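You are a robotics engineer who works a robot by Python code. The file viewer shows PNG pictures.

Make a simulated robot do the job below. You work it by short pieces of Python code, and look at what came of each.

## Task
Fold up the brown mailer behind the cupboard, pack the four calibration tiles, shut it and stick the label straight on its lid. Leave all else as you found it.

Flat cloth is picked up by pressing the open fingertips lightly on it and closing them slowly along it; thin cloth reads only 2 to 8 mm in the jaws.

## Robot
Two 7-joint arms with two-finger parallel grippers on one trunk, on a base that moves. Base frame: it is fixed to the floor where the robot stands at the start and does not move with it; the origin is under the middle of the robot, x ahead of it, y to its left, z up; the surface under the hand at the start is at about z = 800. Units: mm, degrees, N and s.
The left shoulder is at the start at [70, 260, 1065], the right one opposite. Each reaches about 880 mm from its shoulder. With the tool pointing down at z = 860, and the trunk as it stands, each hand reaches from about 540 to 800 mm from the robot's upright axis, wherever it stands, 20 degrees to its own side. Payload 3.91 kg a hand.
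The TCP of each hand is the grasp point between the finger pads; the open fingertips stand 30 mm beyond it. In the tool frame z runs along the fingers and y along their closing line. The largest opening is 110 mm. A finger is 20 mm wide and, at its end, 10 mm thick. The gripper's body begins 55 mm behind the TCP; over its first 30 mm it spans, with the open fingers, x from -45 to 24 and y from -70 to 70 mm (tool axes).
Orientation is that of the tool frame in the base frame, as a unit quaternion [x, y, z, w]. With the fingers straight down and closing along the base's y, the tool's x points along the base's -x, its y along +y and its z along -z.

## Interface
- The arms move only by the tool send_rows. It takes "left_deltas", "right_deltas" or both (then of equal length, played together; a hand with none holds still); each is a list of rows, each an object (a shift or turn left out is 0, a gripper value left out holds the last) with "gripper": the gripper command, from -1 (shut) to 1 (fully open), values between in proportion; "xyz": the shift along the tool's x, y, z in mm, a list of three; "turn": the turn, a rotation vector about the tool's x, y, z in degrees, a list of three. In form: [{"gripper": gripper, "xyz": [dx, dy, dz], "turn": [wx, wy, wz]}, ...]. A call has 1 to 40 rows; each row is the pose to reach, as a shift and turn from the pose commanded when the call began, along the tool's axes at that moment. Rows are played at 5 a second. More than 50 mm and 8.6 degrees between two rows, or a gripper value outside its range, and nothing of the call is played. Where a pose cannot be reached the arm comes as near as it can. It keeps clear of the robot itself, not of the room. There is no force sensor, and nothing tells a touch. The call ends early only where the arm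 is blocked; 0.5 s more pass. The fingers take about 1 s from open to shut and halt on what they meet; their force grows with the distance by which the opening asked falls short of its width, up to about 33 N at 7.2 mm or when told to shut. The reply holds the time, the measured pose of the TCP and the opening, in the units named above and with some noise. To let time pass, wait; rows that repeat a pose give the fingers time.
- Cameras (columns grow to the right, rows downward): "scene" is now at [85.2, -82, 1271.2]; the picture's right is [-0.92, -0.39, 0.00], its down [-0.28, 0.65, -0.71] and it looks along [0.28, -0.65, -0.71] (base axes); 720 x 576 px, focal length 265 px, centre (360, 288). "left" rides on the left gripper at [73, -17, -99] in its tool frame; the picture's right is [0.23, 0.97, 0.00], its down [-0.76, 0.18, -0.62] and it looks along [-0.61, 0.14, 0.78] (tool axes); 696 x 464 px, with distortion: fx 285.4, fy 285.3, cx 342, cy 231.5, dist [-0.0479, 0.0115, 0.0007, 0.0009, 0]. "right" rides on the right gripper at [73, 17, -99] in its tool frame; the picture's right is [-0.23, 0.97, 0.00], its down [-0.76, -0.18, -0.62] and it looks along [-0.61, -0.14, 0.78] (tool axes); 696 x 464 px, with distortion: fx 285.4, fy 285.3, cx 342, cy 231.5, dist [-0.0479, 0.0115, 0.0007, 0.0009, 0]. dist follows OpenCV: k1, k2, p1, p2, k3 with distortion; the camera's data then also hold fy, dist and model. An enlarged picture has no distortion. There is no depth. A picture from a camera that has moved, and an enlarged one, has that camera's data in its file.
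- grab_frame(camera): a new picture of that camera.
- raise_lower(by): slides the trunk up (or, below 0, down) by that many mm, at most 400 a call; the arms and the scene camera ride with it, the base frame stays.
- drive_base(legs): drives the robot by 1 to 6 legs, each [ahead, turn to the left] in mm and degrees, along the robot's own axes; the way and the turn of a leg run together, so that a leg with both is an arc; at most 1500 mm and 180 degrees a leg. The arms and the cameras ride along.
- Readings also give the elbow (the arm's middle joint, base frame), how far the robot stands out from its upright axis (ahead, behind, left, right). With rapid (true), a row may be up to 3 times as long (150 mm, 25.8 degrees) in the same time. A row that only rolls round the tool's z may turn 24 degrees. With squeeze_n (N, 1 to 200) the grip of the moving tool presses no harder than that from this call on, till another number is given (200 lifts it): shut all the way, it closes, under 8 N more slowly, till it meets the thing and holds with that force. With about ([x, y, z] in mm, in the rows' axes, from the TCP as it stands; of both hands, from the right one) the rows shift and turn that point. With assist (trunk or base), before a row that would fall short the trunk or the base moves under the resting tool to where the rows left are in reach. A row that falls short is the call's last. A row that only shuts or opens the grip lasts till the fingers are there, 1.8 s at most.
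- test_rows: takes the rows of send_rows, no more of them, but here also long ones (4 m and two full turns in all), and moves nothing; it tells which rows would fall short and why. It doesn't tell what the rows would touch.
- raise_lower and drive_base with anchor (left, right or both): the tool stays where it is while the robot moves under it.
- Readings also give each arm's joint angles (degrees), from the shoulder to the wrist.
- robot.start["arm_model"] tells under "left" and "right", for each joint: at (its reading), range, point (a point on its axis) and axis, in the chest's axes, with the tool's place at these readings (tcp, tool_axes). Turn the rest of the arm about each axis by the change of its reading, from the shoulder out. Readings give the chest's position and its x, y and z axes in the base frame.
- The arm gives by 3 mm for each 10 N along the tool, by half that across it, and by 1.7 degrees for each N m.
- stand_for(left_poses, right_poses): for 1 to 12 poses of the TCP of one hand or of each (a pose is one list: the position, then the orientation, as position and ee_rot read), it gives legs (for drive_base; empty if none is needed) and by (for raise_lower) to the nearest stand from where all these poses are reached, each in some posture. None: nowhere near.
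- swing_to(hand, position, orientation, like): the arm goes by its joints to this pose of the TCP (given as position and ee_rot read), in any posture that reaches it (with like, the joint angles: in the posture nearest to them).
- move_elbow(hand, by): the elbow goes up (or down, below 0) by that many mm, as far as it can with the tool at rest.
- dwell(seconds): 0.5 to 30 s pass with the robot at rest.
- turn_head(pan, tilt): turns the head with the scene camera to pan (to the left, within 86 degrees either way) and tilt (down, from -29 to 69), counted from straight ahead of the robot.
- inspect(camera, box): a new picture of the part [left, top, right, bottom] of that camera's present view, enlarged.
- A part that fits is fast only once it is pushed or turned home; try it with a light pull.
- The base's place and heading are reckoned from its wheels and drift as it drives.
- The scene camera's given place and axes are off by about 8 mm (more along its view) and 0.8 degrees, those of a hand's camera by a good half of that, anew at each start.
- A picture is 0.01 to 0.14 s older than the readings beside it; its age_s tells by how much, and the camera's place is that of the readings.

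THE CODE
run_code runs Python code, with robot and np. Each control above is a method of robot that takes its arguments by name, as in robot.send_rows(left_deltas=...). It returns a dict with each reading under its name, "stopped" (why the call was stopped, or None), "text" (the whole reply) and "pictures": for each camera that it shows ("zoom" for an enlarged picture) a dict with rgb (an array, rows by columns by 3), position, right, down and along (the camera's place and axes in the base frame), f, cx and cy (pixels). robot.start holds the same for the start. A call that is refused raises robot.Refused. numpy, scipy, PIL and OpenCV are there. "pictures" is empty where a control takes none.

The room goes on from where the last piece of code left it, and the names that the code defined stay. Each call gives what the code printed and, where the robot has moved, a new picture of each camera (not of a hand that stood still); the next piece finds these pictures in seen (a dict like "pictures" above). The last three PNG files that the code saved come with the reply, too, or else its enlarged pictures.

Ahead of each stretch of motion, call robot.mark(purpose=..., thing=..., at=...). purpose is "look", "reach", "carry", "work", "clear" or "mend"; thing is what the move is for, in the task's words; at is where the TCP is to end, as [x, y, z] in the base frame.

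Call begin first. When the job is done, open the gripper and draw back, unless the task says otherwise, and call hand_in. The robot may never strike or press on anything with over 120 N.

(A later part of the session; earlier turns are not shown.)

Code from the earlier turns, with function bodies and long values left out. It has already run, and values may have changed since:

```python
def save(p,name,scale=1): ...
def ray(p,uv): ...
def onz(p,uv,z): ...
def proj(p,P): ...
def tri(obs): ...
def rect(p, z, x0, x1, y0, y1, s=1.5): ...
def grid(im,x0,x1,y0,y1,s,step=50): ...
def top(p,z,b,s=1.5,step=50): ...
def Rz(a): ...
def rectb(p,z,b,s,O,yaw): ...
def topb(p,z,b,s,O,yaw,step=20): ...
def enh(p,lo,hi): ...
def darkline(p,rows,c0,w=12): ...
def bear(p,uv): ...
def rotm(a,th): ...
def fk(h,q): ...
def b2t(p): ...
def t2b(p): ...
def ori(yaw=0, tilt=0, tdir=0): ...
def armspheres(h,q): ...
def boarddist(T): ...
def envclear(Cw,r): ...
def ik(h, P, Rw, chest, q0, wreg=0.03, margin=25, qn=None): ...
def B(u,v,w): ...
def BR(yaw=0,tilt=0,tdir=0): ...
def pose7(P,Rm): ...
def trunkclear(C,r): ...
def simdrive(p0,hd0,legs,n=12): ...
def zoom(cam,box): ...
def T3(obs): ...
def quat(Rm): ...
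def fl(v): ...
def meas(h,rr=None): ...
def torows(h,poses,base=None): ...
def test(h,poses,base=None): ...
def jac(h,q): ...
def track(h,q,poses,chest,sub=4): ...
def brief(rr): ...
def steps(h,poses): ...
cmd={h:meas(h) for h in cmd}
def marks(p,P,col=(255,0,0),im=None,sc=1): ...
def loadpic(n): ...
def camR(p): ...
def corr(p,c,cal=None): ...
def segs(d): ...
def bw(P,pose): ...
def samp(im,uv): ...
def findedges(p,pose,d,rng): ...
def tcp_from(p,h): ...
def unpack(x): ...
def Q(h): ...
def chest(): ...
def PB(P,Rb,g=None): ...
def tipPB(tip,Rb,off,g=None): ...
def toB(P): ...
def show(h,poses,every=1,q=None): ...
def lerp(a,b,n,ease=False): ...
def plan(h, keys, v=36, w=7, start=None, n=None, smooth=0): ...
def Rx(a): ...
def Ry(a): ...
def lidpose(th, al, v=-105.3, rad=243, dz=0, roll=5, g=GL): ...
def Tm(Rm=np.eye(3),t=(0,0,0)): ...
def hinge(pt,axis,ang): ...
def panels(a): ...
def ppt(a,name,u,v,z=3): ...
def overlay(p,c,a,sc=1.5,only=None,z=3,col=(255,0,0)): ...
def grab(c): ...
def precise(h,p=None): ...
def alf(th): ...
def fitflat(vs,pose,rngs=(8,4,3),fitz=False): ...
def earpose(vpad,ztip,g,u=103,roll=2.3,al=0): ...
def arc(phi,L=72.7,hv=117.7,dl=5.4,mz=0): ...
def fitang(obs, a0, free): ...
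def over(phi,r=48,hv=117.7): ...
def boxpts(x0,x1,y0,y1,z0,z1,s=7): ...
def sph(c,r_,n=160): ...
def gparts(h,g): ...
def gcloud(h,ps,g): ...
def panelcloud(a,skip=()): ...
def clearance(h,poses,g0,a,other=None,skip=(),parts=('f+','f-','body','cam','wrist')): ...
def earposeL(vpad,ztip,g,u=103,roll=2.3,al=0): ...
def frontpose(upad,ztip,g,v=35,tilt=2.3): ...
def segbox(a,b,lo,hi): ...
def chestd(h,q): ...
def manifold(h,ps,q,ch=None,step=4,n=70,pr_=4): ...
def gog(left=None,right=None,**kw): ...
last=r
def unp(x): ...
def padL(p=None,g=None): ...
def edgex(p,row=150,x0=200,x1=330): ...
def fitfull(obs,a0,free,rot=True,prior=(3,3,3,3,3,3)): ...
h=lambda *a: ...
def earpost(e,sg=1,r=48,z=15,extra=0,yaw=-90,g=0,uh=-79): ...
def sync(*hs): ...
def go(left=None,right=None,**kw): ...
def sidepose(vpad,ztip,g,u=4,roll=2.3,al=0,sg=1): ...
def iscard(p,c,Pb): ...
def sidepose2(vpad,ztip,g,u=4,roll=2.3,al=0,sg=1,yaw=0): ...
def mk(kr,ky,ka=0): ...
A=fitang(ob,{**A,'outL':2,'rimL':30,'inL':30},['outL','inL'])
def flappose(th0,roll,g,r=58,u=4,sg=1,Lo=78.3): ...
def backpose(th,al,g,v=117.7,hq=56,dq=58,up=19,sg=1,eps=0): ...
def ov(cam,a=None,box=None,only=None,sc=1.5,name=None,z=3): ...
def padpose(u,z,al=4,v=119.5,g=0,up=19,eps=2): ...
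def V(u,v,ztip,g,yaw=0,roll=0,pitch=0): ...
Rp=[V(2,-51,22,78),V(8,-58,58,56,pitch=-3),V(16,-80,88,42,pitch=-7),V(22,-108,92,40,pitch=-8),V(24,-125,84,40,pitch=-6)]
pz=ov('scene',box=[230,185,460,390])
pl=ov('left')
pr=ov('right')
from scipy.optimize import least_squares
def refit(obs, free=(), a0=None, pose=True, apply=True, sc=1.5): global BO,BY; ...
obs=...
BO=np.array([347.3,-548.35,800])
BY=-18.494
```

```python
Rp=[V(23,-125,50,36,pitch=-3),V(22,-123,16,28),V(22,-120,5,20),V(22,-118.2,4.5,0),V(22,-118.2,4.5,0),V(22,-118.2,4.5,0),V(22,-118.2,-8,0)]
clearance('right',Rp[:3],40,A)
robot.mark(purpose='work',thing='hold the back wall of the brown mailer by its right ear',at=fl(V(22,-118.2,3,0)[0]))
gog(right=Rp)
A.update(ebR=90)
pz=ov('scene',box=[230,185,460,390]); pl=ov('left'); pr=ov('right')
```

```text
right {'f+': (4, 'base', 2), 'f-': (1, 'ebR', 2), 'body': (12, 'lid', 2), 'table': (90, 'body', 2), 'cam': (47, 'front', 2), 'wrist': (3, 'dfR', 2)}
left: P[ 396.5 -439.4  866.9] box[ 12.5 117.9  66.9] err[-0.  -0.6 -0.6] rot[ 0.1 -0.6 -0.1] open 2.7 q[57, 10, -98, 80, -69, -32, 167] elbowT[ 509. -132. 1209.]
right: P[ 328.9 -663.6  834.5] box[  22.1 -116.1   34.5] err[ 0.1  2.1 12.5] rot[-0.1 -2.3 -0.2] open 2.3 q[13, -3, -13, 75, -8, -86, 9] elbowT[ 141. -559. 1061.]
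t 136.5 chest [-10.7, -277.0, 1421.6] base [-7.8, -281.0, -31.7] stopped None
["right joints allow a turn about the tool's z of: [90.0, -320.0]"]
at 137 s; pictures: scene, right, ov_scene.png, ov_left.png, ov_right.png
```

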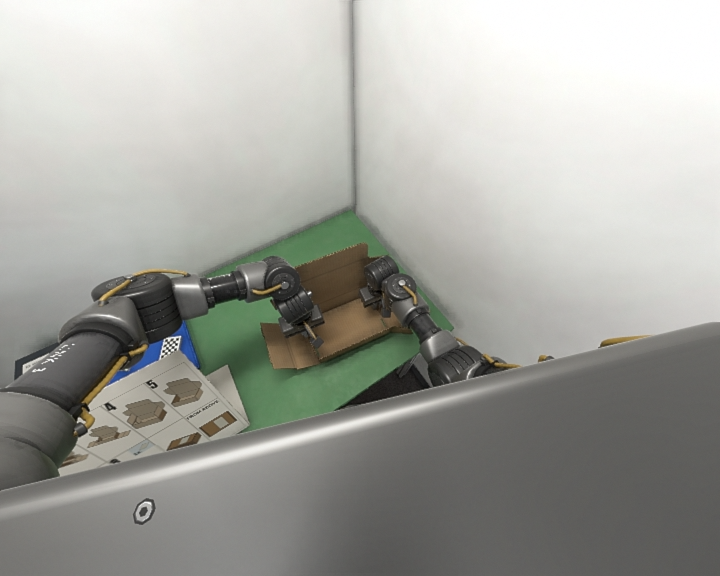

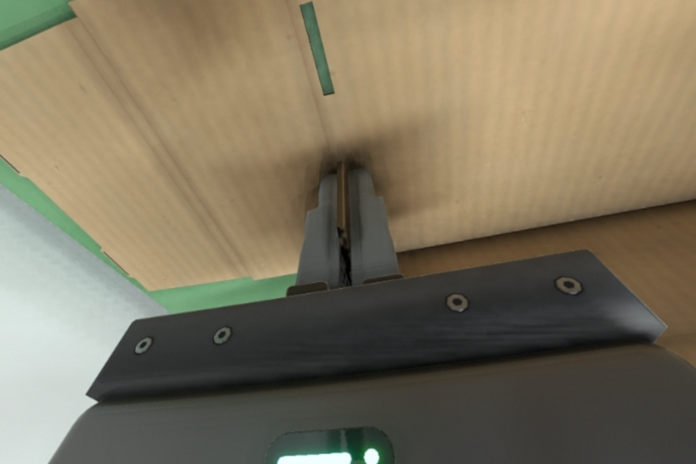

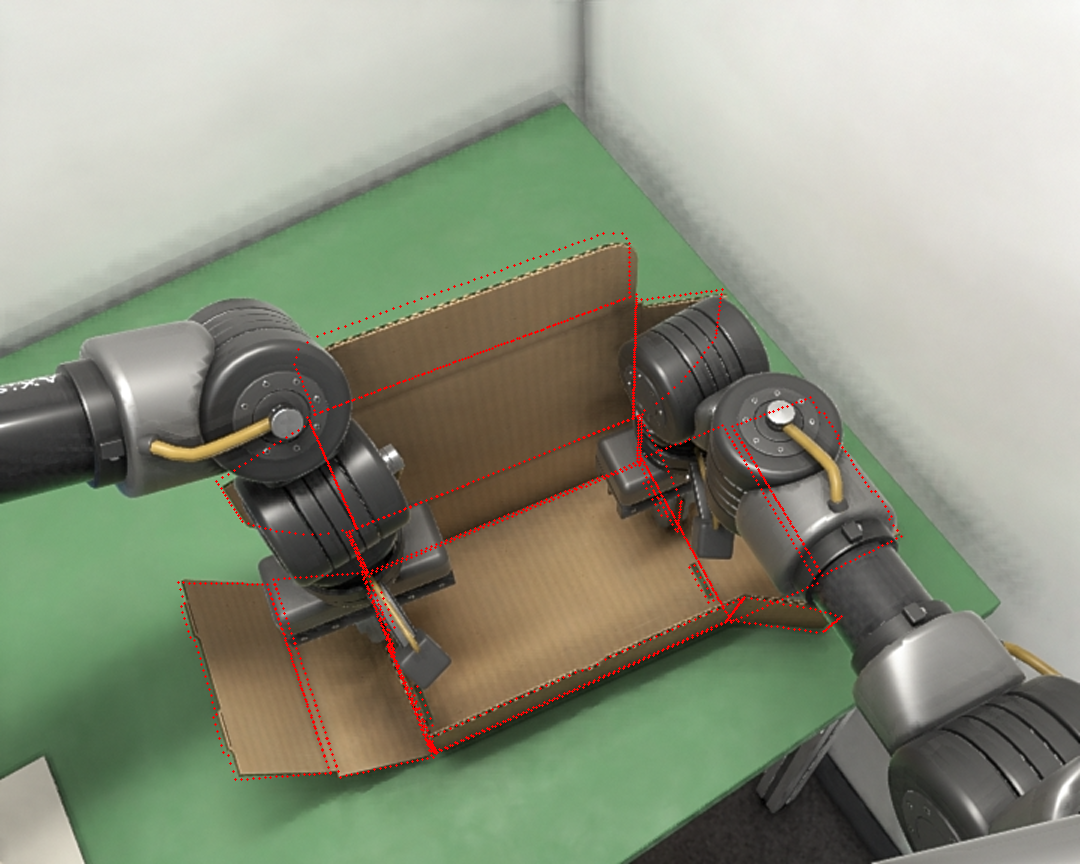

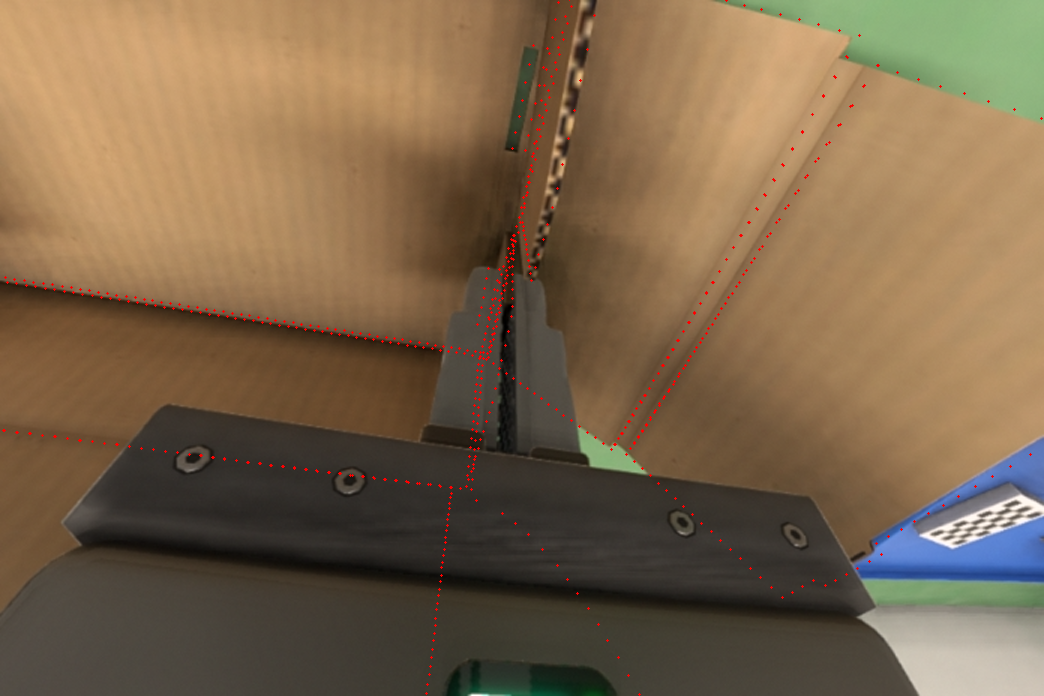

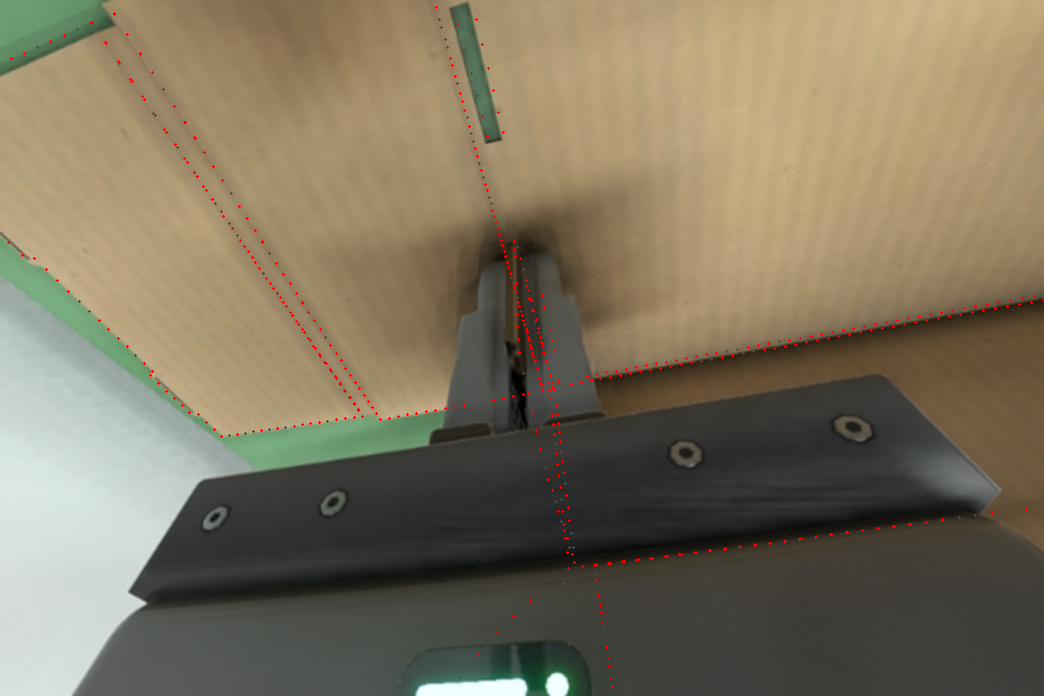

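```python
robot.mark(purpose='mend',thing='hold on the back wall of the brown mailer',at=fl(V(22,-118.2,3,0)[0]))
gog(right=[V(22,-118.6,-3,9),V(22,-118.6,-2,9)])
pz=zoom('scene',[230,185,460,390])
A.update(back=88)
pz=ov('scene',box=[230,185,460,390]); pr=ov('right')
```

```text
left: P[ 397.4 -440.3  869. ] box[ 13.7 117.3  69. ] err[ 1.1 -1.2  1.5] rot[ 0.2  0.3 -0.1] open 2.6 q[57, 10, -98, 80, -69, -31, 167] elbowT[ 510. -133. 1212.]
right: P[ 328.3 -664.8  832.8] box[  21.9 -117.4   32.8] err[-0.1  1.2  4.8] rot[ 0.1 -0.3 -0.5] open 8.0 q[14, -3, -13, 74, -8, -88, 9] elbowT[ 146. -562. 1060.]
t 137.3 chest [-8.2, -280.4, 1420.8] base [-7.6, -281.0, -31.7] stopped None
["right joints allow a turn about the tool's z of: [100.0, -320.0]"]
at 137 s; pictures: scene, right, ov_scene.png, ov_right.png
```

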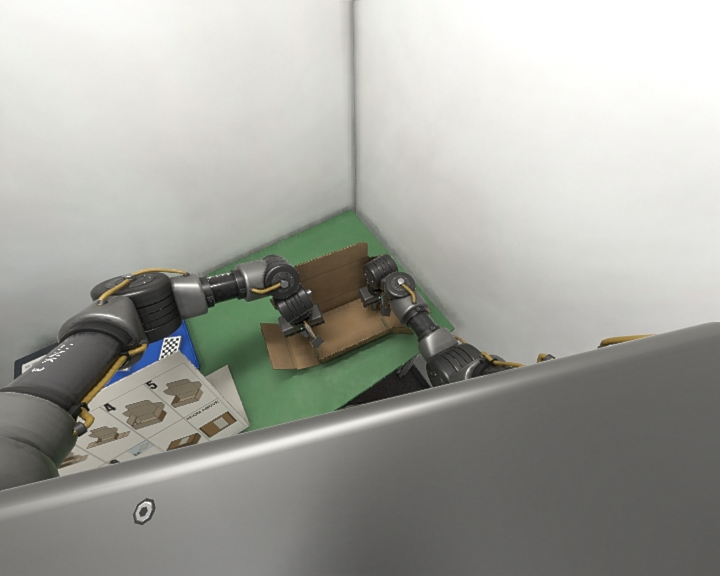

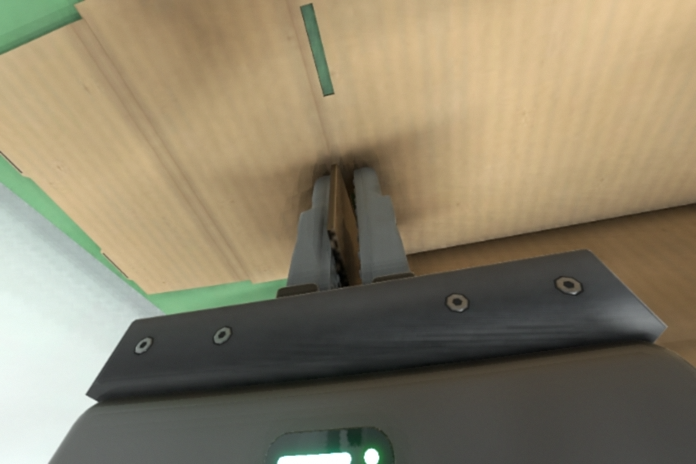

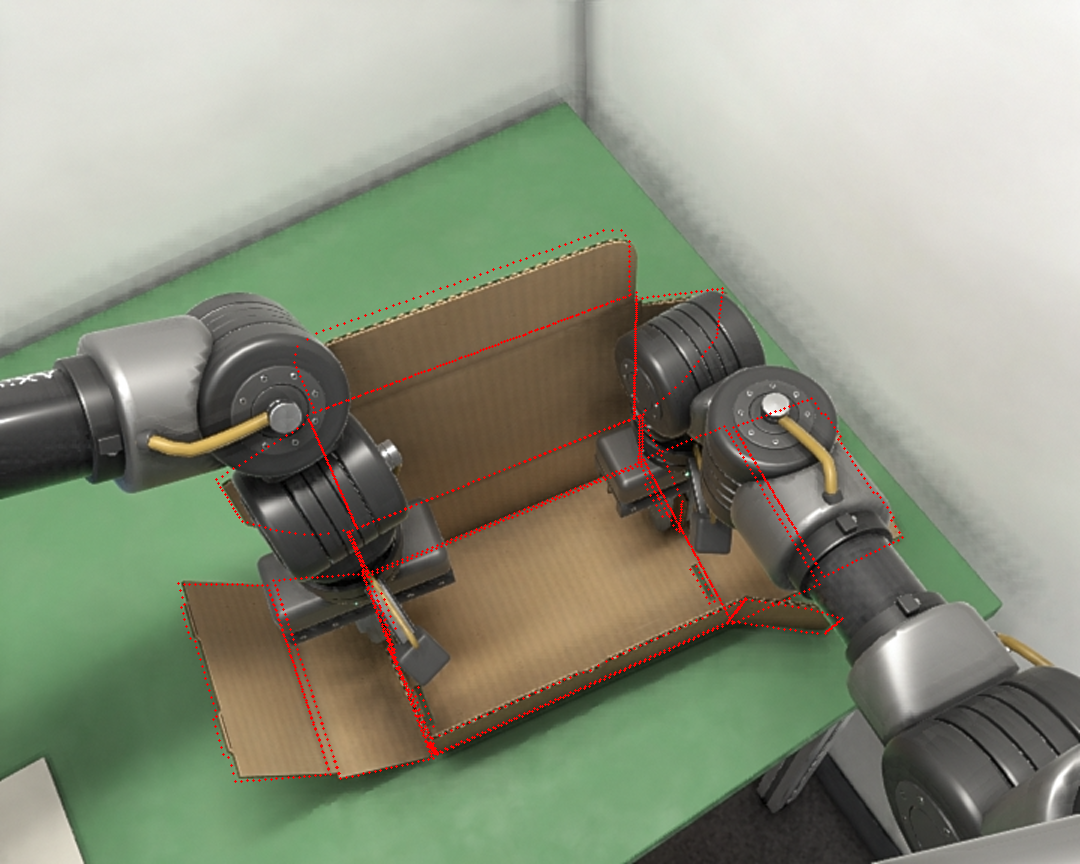

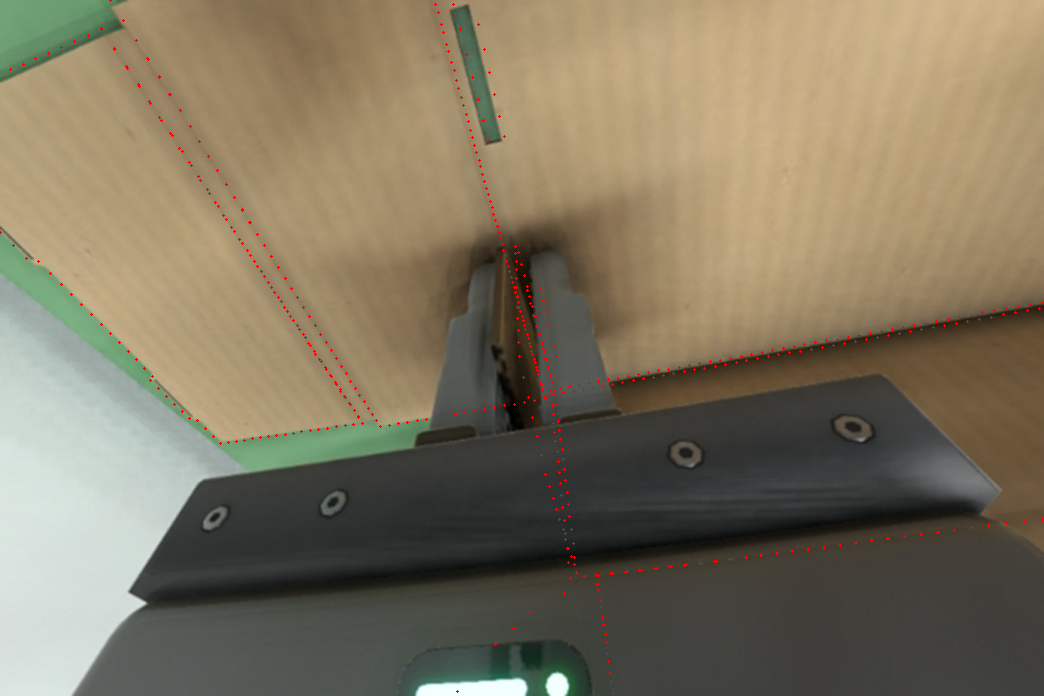

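```python
Pl_,Rl_=cmd['left']
Lq=[(Pl_+Rz(BY)@np.array([3.5,0,3.8]),Rl_,0)]*4
gog(left=Lq[:2],right=[V(22,-118.8,-2,9)]*2,quiet=True)
gog(right=[V(22,-118.8,-2,0),V(22,-118.8,-2,0),V(22,-119,-9,0)])
A.update(back=88)
pz=ov('scene',box=[230,185,460,390]); pl=ov('left'); pr=ov('right')
```

```text
left: P[ 400.1 -440.5  871.4] box[ 16.3 118.   71.4] err[ 0.3 -0.5  0.1] rot[ 0.2  0.3 -0.1] open 2.4 q[57, 10, -98, 79, -70, -30, 167] elbowT[ 513. -135. 1211.]
right: P[ 329.  -666.5  834.2] box[  23.1 -118.8   34.2] err[ 1.1  0.2 13.2] rot[ 0.2 -0.5  0.1] open 2.5 q[14, -3, -13, 74, -8, -88, 8] elbowT[ 146. -562. 1068.]
t 139.4 chest [-9.8, -278.0, 1421.3] base [-7.7, -281.0, -31.7] stopped None
["right joints allow a turn about the tool's z of: [90.0, -320.0]"]
at 139 s; pictures: scene, right, left, ov_scene.png, ov_left.png, ov_right.png
```

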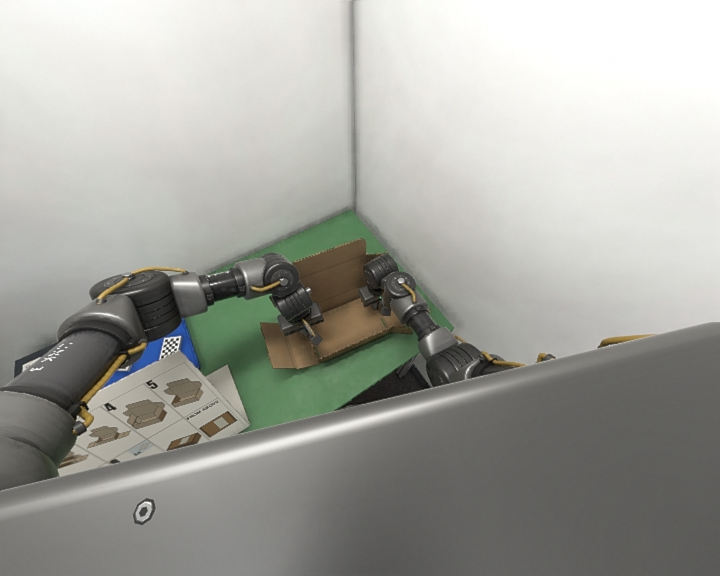

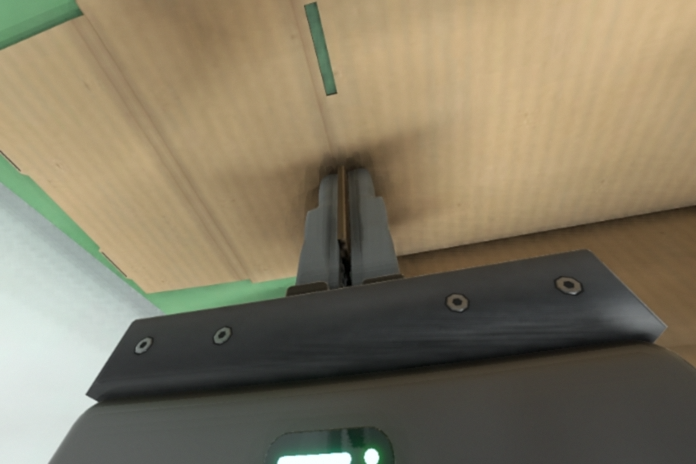

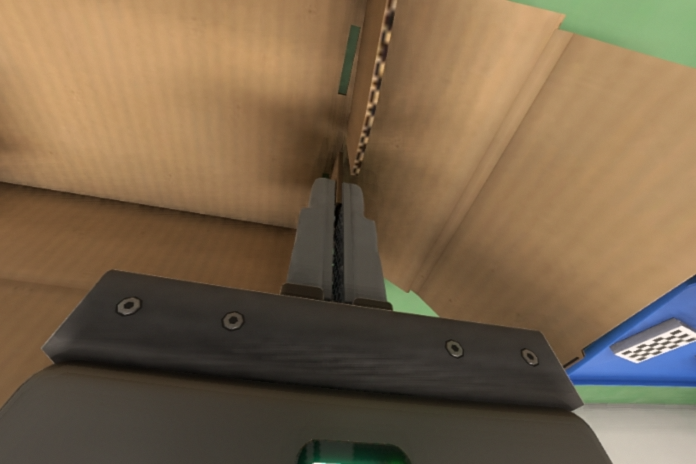

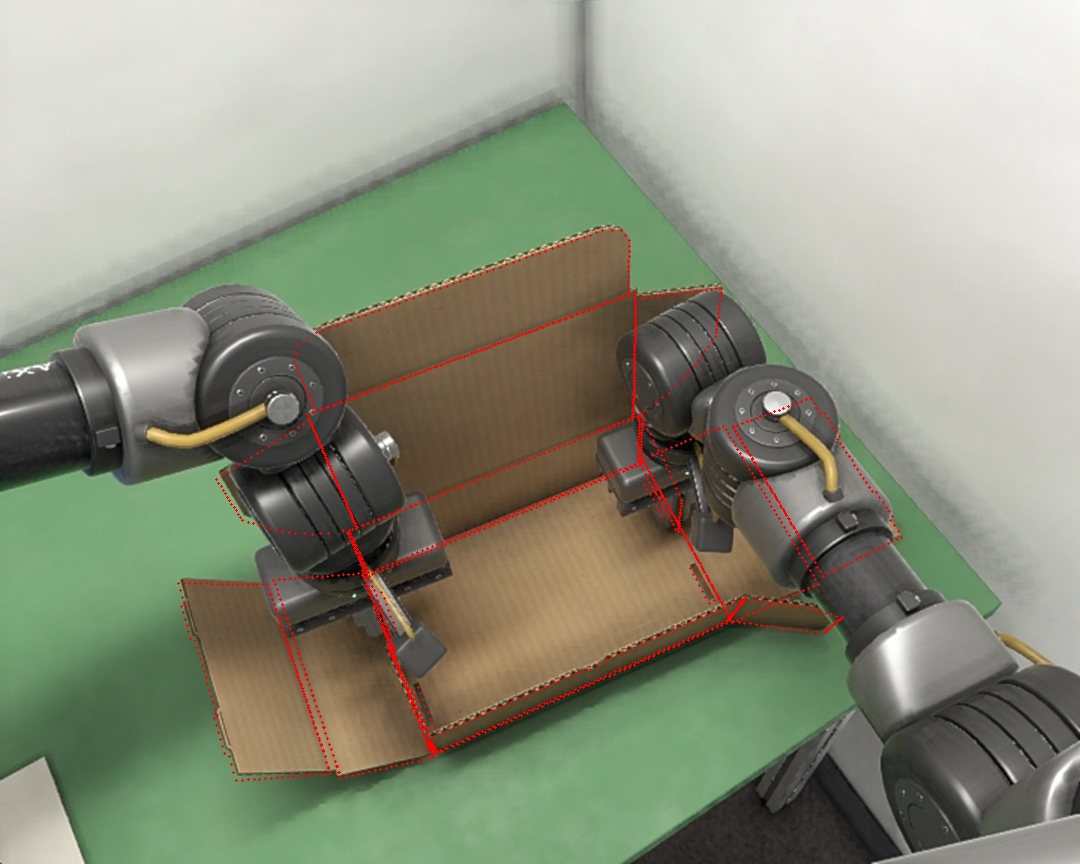

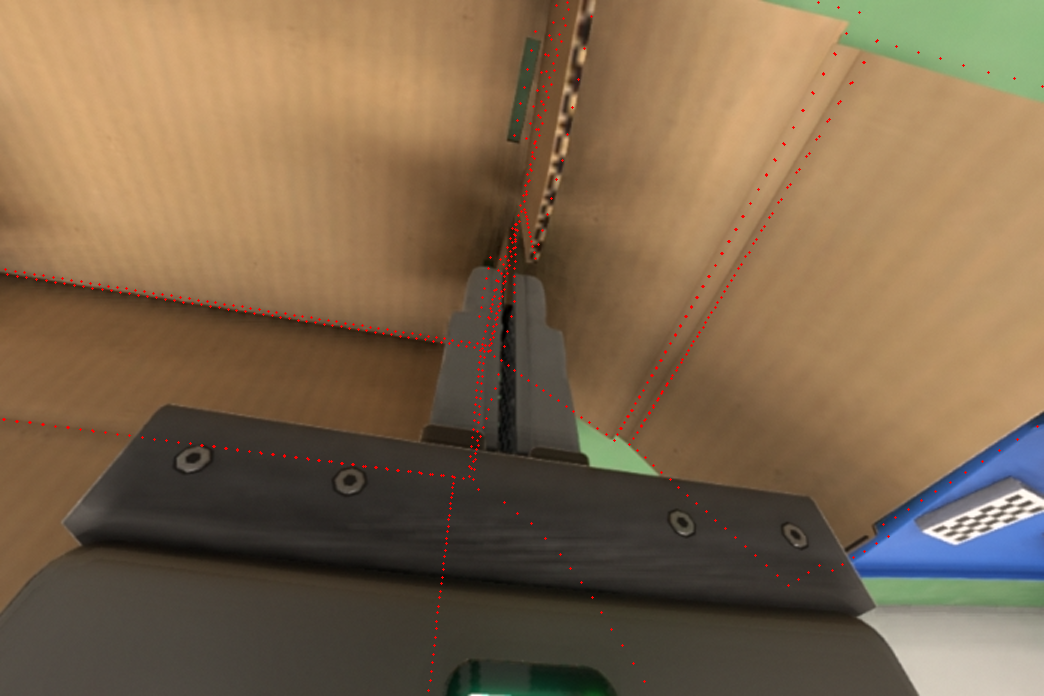

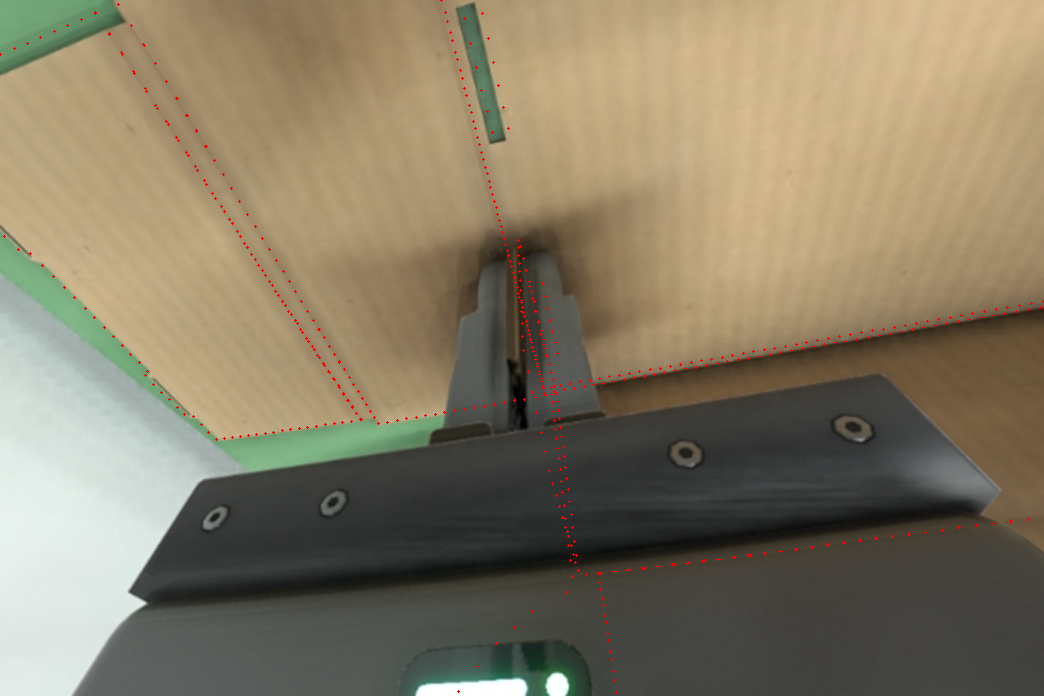

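```python
obs=[('right',pr,'base',-25,-112.3,3,(505,140)),('right',pr,'base',-56.5,-112.3,3,(474,3)),('right',pr,'inR',71.3,-276.4,3,(215,438)),
     ('left',pl,'base',-25,116.8,3,(519,143)),('left',pl,'base',-56.5,116.8,3,(540,40)),('left',pl,'outL',-78,196.3,3,(849,21)),('left',pl,'outL',78,196.3,3,(612,437)),
     ('scene',pz,'inL',71.3,276.4,1.5,(181,579)),('scene',pz,'inL',-71.3,276.4,1.5,(236,773))]
refit(obs,('outL','inL'))
def IO(I,O,u=4,sg=1,yaw=0,g=None,pitch=0):
    I=np.array(I,float);O=np.array(O,float); d=O-I
    roll=np.degrees(np.arctan2(-d[1],d[0])); m=(I+O)/2
    return V(u,sg*m[0],m[1],np.linalg.norm(d) if g is None else g,yaw=yaw,roll=-sg*roll,pitch=pitch)
def KP(K,roll,g,u=4,sg=1,yaw=0,pitch=0):
    y=np.array([np.cos(np.radians(roll)),-np.sin(np.radians(roll))])
    m=np.array(K,float)+y*(10+g/2)
    return V(u,sg*m[0],m[1],g,yaw=yaw,roll=-sg*roll,pitch=pitch)
q=KP((100,100),30,40); print(toB(q[0]), Rz(BY).T@q[1][:,2])
for nm in ('outL','rimL','inL'): print(nm,A[nm])
print(ppt(A,'outL',0,196.3,1.4),ppt(A,'inL',0,276.4,1.4))
T1=[V(15,119,42,16),V(12,122,80,18,roll=-6,yaw=-3),V(8,155,112,18,roll=-12,yaw=-6),V(5,200,130,16,roll=-10,yaw=-8),V(4,243,128,14,roll=-5,yaw=-8),KP((250,104),3,14,yaw=-6),KP((243,80),3,14,yaw=-4)]
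S1=[KP((224,88),5,16,yaw=-3),KP((200,103),9,28),KP((170,117),15,46),KP((140,123),22,64),KP((114,122),28,78),IO((103.5,110),(171,67)),IO((88,95),(143,59)),IO((79,80),(126,52)),IO((79,62),(123.5,44)),IO((84,45),(123,36)),IO((97,31),(123,29)),IO((113,27),(122.6,27),g=0)]
show('left',T1+S1)
clearance('left',T1[1:],16,A)
print(test('left',T1+S1))
```

```text
shift u,v,yaw [ 2.2 -1.5 -0. ] {'outL': 35.6, 'inL': 12.2} res [-0.4, -1.1, -0.6, -1.5, 0.2, 2.5, 0.6, 0.1, 0.8, 0.7, -0.9, 0.9, -0.2, 0.6, -0.3, -0.1, 1.4, 1.5]
[  4. 141. 111.] [-0.  -0.5 -0.9]
outL 35.5997251293579
rimL 6
inL 12.167839515876915
[  0.  182.3  45.3] [  0.  230.7 108.9]
l 0 [ 15. 119.  72.] [57, 10, -97, 78, -70, -29, 167] e 0.0 clr [337, 290, 407, 63, 120] trunk 85
l 1 [ 12. 125. 110.] [59, 16, -94, 90, -70, -29, 168] e 0.0 clr [352, 274, 396, 79, 153] trunk 101
l 2 [  8. 161. 141.] [60, 26, -92, 103, -67, -29, 164] e 0.0 clr [398, 265, 338, 94, 179] trunk 124
l 3 [  5. 205. 160.] [62, 32, -92, 110, -70, -28, 165] e 0.0 clr [439, 260, 304, 75, 199] trunk 138
l 4 [  4. 246. 158.] [63, 34, -94, 111, -74, -28, 167] e 0.0 clr [471, 259, 288, 45, 202] trunk 144
l 5 [  4. 269. 133.] [60, 36, -95, 108, -72, -30, 164] e 0.0 clr [491, 267, 275, 34, 179] trunk 145
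l 6 [  4. 262. 109.] [58, 34, -96, 104, -69, -31, 163] e 0.0 clr [484, 273, 283, 40, 155] trunk 140
l 7 [  4. 245. 116.] [58, 34, -95, 105, -68, -30, 164] e 0.0 clr [470, 272, 289, 51, 160] trunk 138
l 8 [  4. 228. 129.] [58, 34, -93, 107, -66, -30, 166] e 0.0 clr [460, 272, 284, 57, 169] trunk 140
l 9 [  4. 210. 137.] [56, 36, -91, 108, -61, -29, 163] e 0.1 clr [451, 276, 273, 60, 172] trunk 142
l 10 [  4. 190. 135.] [53, 37, -89, 107, -53, -27, 156] e 0.0 clr [443, 286, 260, 53, 161] trunk 143
l 11 [  4. 171. 125.] [50, 38, -88, 105, -45, -24, 149] e 0.0 clr [434, 298, 255, 44, 144] trunk 141
l 12 [  4. 153. 114.] [47, 37, -87, 102, -39, -22, 143] e 0.0 clr [424, 305, 257, 27, 126] trunk 137
l 13 [  4. 132. 102.] [46, 33, -87, 98, -37, -22, 142] e 0.0 clr [404, 308, 276, 22, 113] trunk 129
l 14 [  4. 118.  92.] [47, 30, -88, 95, -39, -24, 144] e 0.0 clr [386, 307, 299, 21, 106] trunk 120
l 15 [  4. 112.  81.] [49, 24, -90, 92, -48, -28, 151] e 0.0 clr [366, 299, 339, 35, 107] trunk 109
l 16 [  4. 110.  70.] [52, 18, -91, 86, -58, -31, 157] e 0.0 clr [350, 296, 382, 39, 106] trunk 96
l 17 [  4. 112.  60.] [53, 12, -93, 79, -66, -32, 163] e 0.0 clr [338, 299, 401, 41, 104] trunk 84
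l 18 [  4. 118.  57.] [54, 9, -94, 76, -70, -32, 165] e 0.1 clr [337, 302, 406, 44, 105] trunk 79
left {'f+': (14, 'ebL', 0), 'f-': (8, 'inL', 5), 'body': (25, 'dfL', 0), 'table': (158, 'body', 0), 'cam': (87, 'inL', 5), 'wrist': (29, 'tuck', 0)}
every row is in reach
at 139 s; pictures: scene
```

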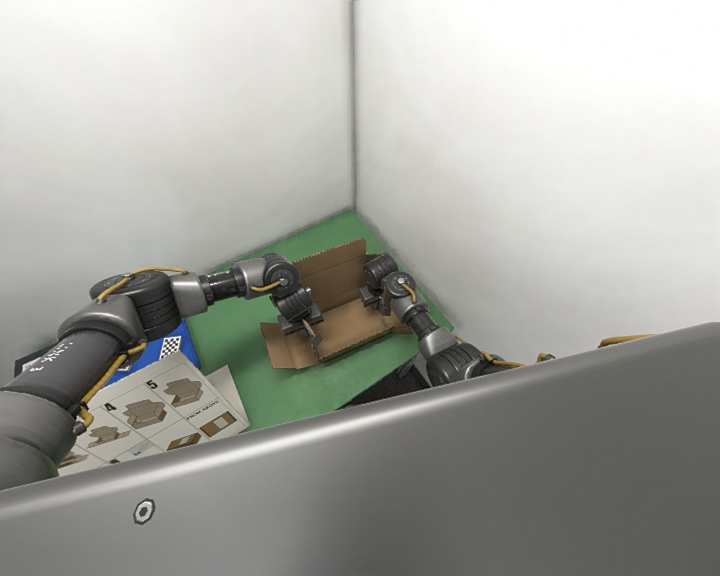

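```python
T1=[V(15,119,42,16),V(12,122,80,18,roll=-6,yaw=-3),V(8,155,112,18,roll=-12,yaw=-6),V(5,200,130,14,roll=-9,yaw=-8),V(4,243,128,10,roll=-3,yaw=-8),KP((249,104),1,8,yaw=-7),KP((241,80),2,8,yaw=-5)]
S1=[KP((224,88),4,12,yaw=-3),KP((200,103),8,26),KP((170,117),13,44),KP((140,123),19,60),KP((114,122),24,72),IO((102,110),(167,78)),IO((88,95),(143,67)),IO((79,80),(126,57)),IO((79,62),(123.5,45)),IO((84,45),(123,36)),IO((97,31),(123,29)),IO((113,27),(122.6,27),g=0)]
show('left',T1+S1)
clearance('left',T1[1:],16,A)
robot.mark(purpose='reach',thing='left side wall of the brown mailer',at=fl(T1[-1][0]))
gog(left=T1,squeeze_n=200)
pz=ov('scene',box=[230,185,460,390]); pl=ov('left')
```

```text
l 0 [ 15. 119.  72.] [57, 10, -97, 78, -70, -29, 167] e 0.0 clr [337, 290, 407, 63, 120] trunk 85
l 1 [ 12. 125. 110.] [59, 16, -94, 90, -70, -29, 168] e 0.0 clr [352, 274, 396, 79, 153] trunk 101
l 2 [  8. 161. 141.] [60, 26, -92, 103, -67, -29, 164] e 0.0 clr [398, 265, 338, 94, 179] trunk 124
l 3 [  5. 205. 160.] [62, 31, -93, 109, -71, -28, 166] e 0.0 clr [437, 259, 309, 77, 200] trunk 136
l 4 [  4. 245. 158.] [63, 33, -95, 111, -76, -28, 169] e 0.1 clr [467, 257, 300, 48, 204] trunk 141
l 5 [  4. 264. 134.] [61, 34, -96, 108, -74, -29, 166] e 0.1 clr [483, 263, 291, 40, 181] trunk 141
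l 6 [  4. 256. 109.] [58, 33, -96, 103, -70, -31, 163] e 0.0 clr [477, 271, 293, 48, 156] trunk 137
l 7 [  4. 242. 117.] [58, 32, -95, 104, -70, -30, 166] e 0.0 clr [466, 270, 297, 55, 162] trunk 136
l 8 [  4. 227. 130.] [58, 33, -93, 106, -68, -30, 168] e 0.0 clr [457, 270, 291, 59, 171] trunk 138
l 9 [  4. 208. 139.] [58, 34, -91, 108, -64, -29, 166] e 0.0 clr [446, 272, 285, 68, 175] trunk 140
l 10 [  4. 188. 138.] [55, 35, -89, 107, -57, -28, 160] e 0.0 clr [436, 279, 276, 67, 168] trunk 140
l 11 [  4. 168. 131.] [52, 35, -88, 105, -51, -27, 154] e 0.0 clr [425, 288, 273, 66, 154] trunk 138
l 12 [  4. 148. 121.] [51, 33, -88, 102, -47, -26, 152] e 0.0 clr [408, 292, 285, 54, 142] trunk 132
l 13 [  4. 129. 108.] [50, 30, -88, 99, -45, -26, 150] e 0.0 clr [391, 296, 301, 43, 128] trunk 124
l 14 [  4. 116.  95.] [49, 27, -89, 95, -45, -27, 149] e 0.1 clr [376, 298, 318, 40, 116] trunk 117
l 15 [  4. 112.  82.] [50, 24, -90, 91, -49, -28, 152] e 0.0 clr [364, 296, 345, 38, 109] trunk 108
l 16 [  4. 110.  70.] [52, 18, -92, 86, -57, -31, 158] e 0.0 clr [350, 295, 383, 40, 106] trunk 97
l 17 [  4. 112.  60.] [54, 12, -94, 80, -66, -31, 163] e 0.0 clr [338, 299, 401, 42, 104] trunk 84
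l 18 [  4. 118.  57.] [54, 9, -95, 76, -70, -32, 165] e 0.1 clr [337, 301, 407, 45, 105] trunk 79
left {'f+': (14, 'ebL', 0), 'f-': (6, 'inL', 5), 'body': (25, 'dfL', 0), 'table': (158, 'body', 0), 'cam': (87, 'inL', 5), 'wrist': (29, 'tuck', 0)}
left: P[ 435.  -309.8  911. ] box[  4.  254.5 111. ] err[ 0.  -1.5  1.5] rot[ 0. -0.  0.] open 8.8 q[62, 32, -102, 104, -66, -29, 165] elbowT[ 541.    4. 1256.]
right: P[ 329.1 -666.5  834.3] box[  21.2 -117.2   34.3] err[ 1.2  0.3 13.3] rot[ 0.1 -0.5  0.1] open 2.2 q[14, -3, -13, 74, -8, -88, 9] elbowT[ 146. -562. 1068.]
t 142.3 chest [-9.8, -277.7, 1420.9] base [-7.7, -281.0, -31.7] stopped None
["left joints allow a turn about the tool's z of: [350.0, -10.0]"]
at 142 s; pictures: scene, left, ov_scene.png, ov_left.png
```

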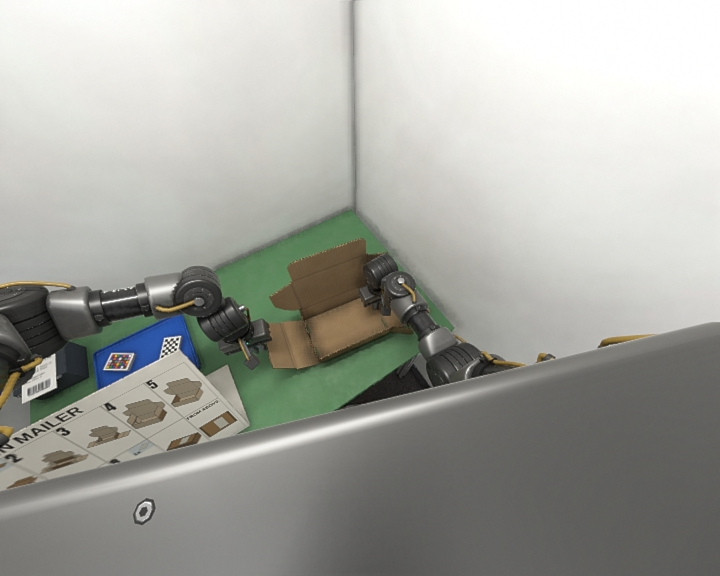

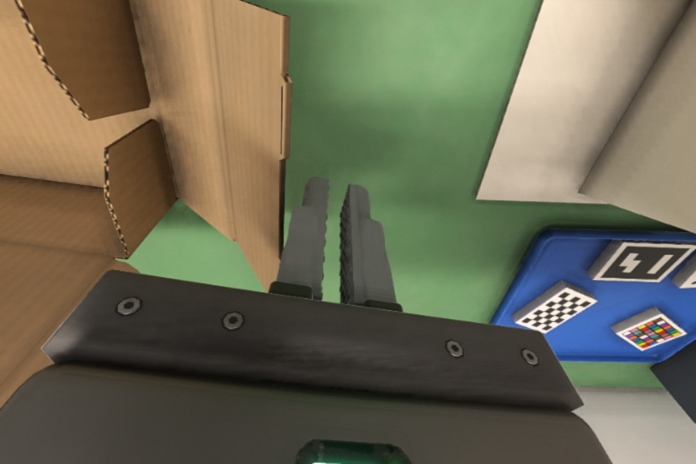

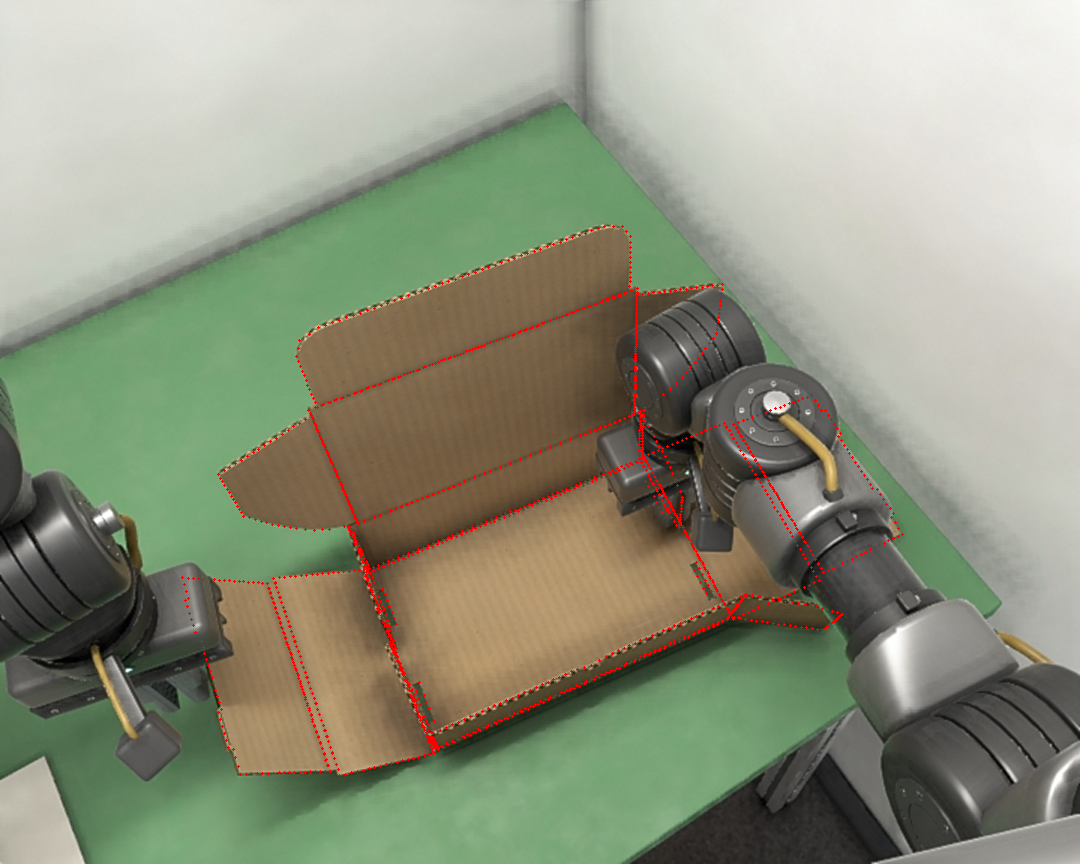

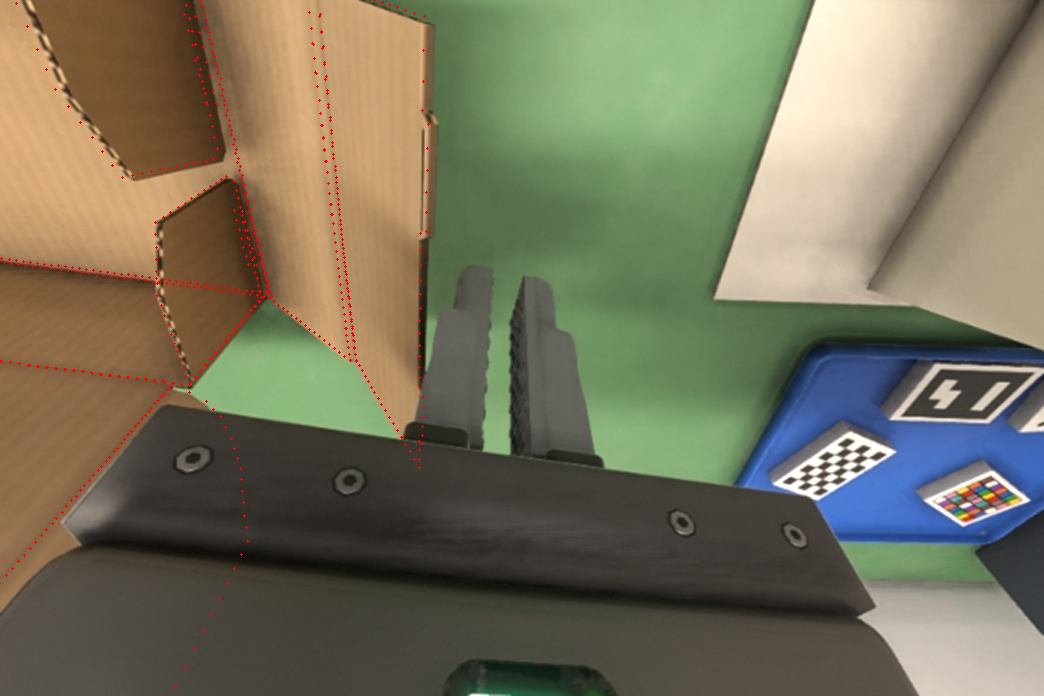

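```python
pl_tiles1=pl
robot.mark(purpose='work',thing='left side wall of the brown mailer',at=fl(S1[-1][0]))
gog(left=S1[:8])
print(last['text'][:400])
A.update(outL=89,rimL=45,inL=45)
pz=ov('scene',box=[230,185,460,390]); pl=ov('left')
```

```text
left: P[ 390.2 -442.2  897.7] box[  5.2 114.7  97.7] err[ 1.2 -0.9  2.3] rot[-0.3  0.   0.1] open 51.8 q[52, 27, -93, 96, -42, -25, 151] elbowT[ 513.  -17. 1203.]
right: P[ 329.1 -666.5  834.3] box[  21.2 -117.2   34.3] err[ 1.2  0.3 13.3] rot[ 0.1 -0.5  0.1] open 2.2 q[14, -3, -13, 74, -8, -88, 9] elbowT[ 144. -562. 1064.]
t 144.6 chest [-10.5, -278.3, 1422.1] base [-7.7, -281.0, -31.7] stopped None
["left joints allow a turn about the tool's z of: [350.0, -30.0]"]
t: 144.6
left_position: [390.2, -442.2, 897.7]
left_ee_rot: [0.161, 0.96, -0.225, -0.038]
left_opening: 51.8
left_joint angles: [52.0, 27.3, -93.3, 95.6, -42.5, -25.2, 151.3]
left_elbow: [499.5, -117.2, 1203.4]
right_position: [329.1, -666.5, 834.3]
right_ee_rot: [0.165, 0.986, 0.0, 0.004]
right_opening: 2.2
right_joint angles: [14.3, -3.0, -12.7, 73.5, -8.0, -87.8, 8.6]
right_elbow: [31.1, -579.1
at 145 s; pictures: scene, left, ov_scene.png, ov_left.png
```

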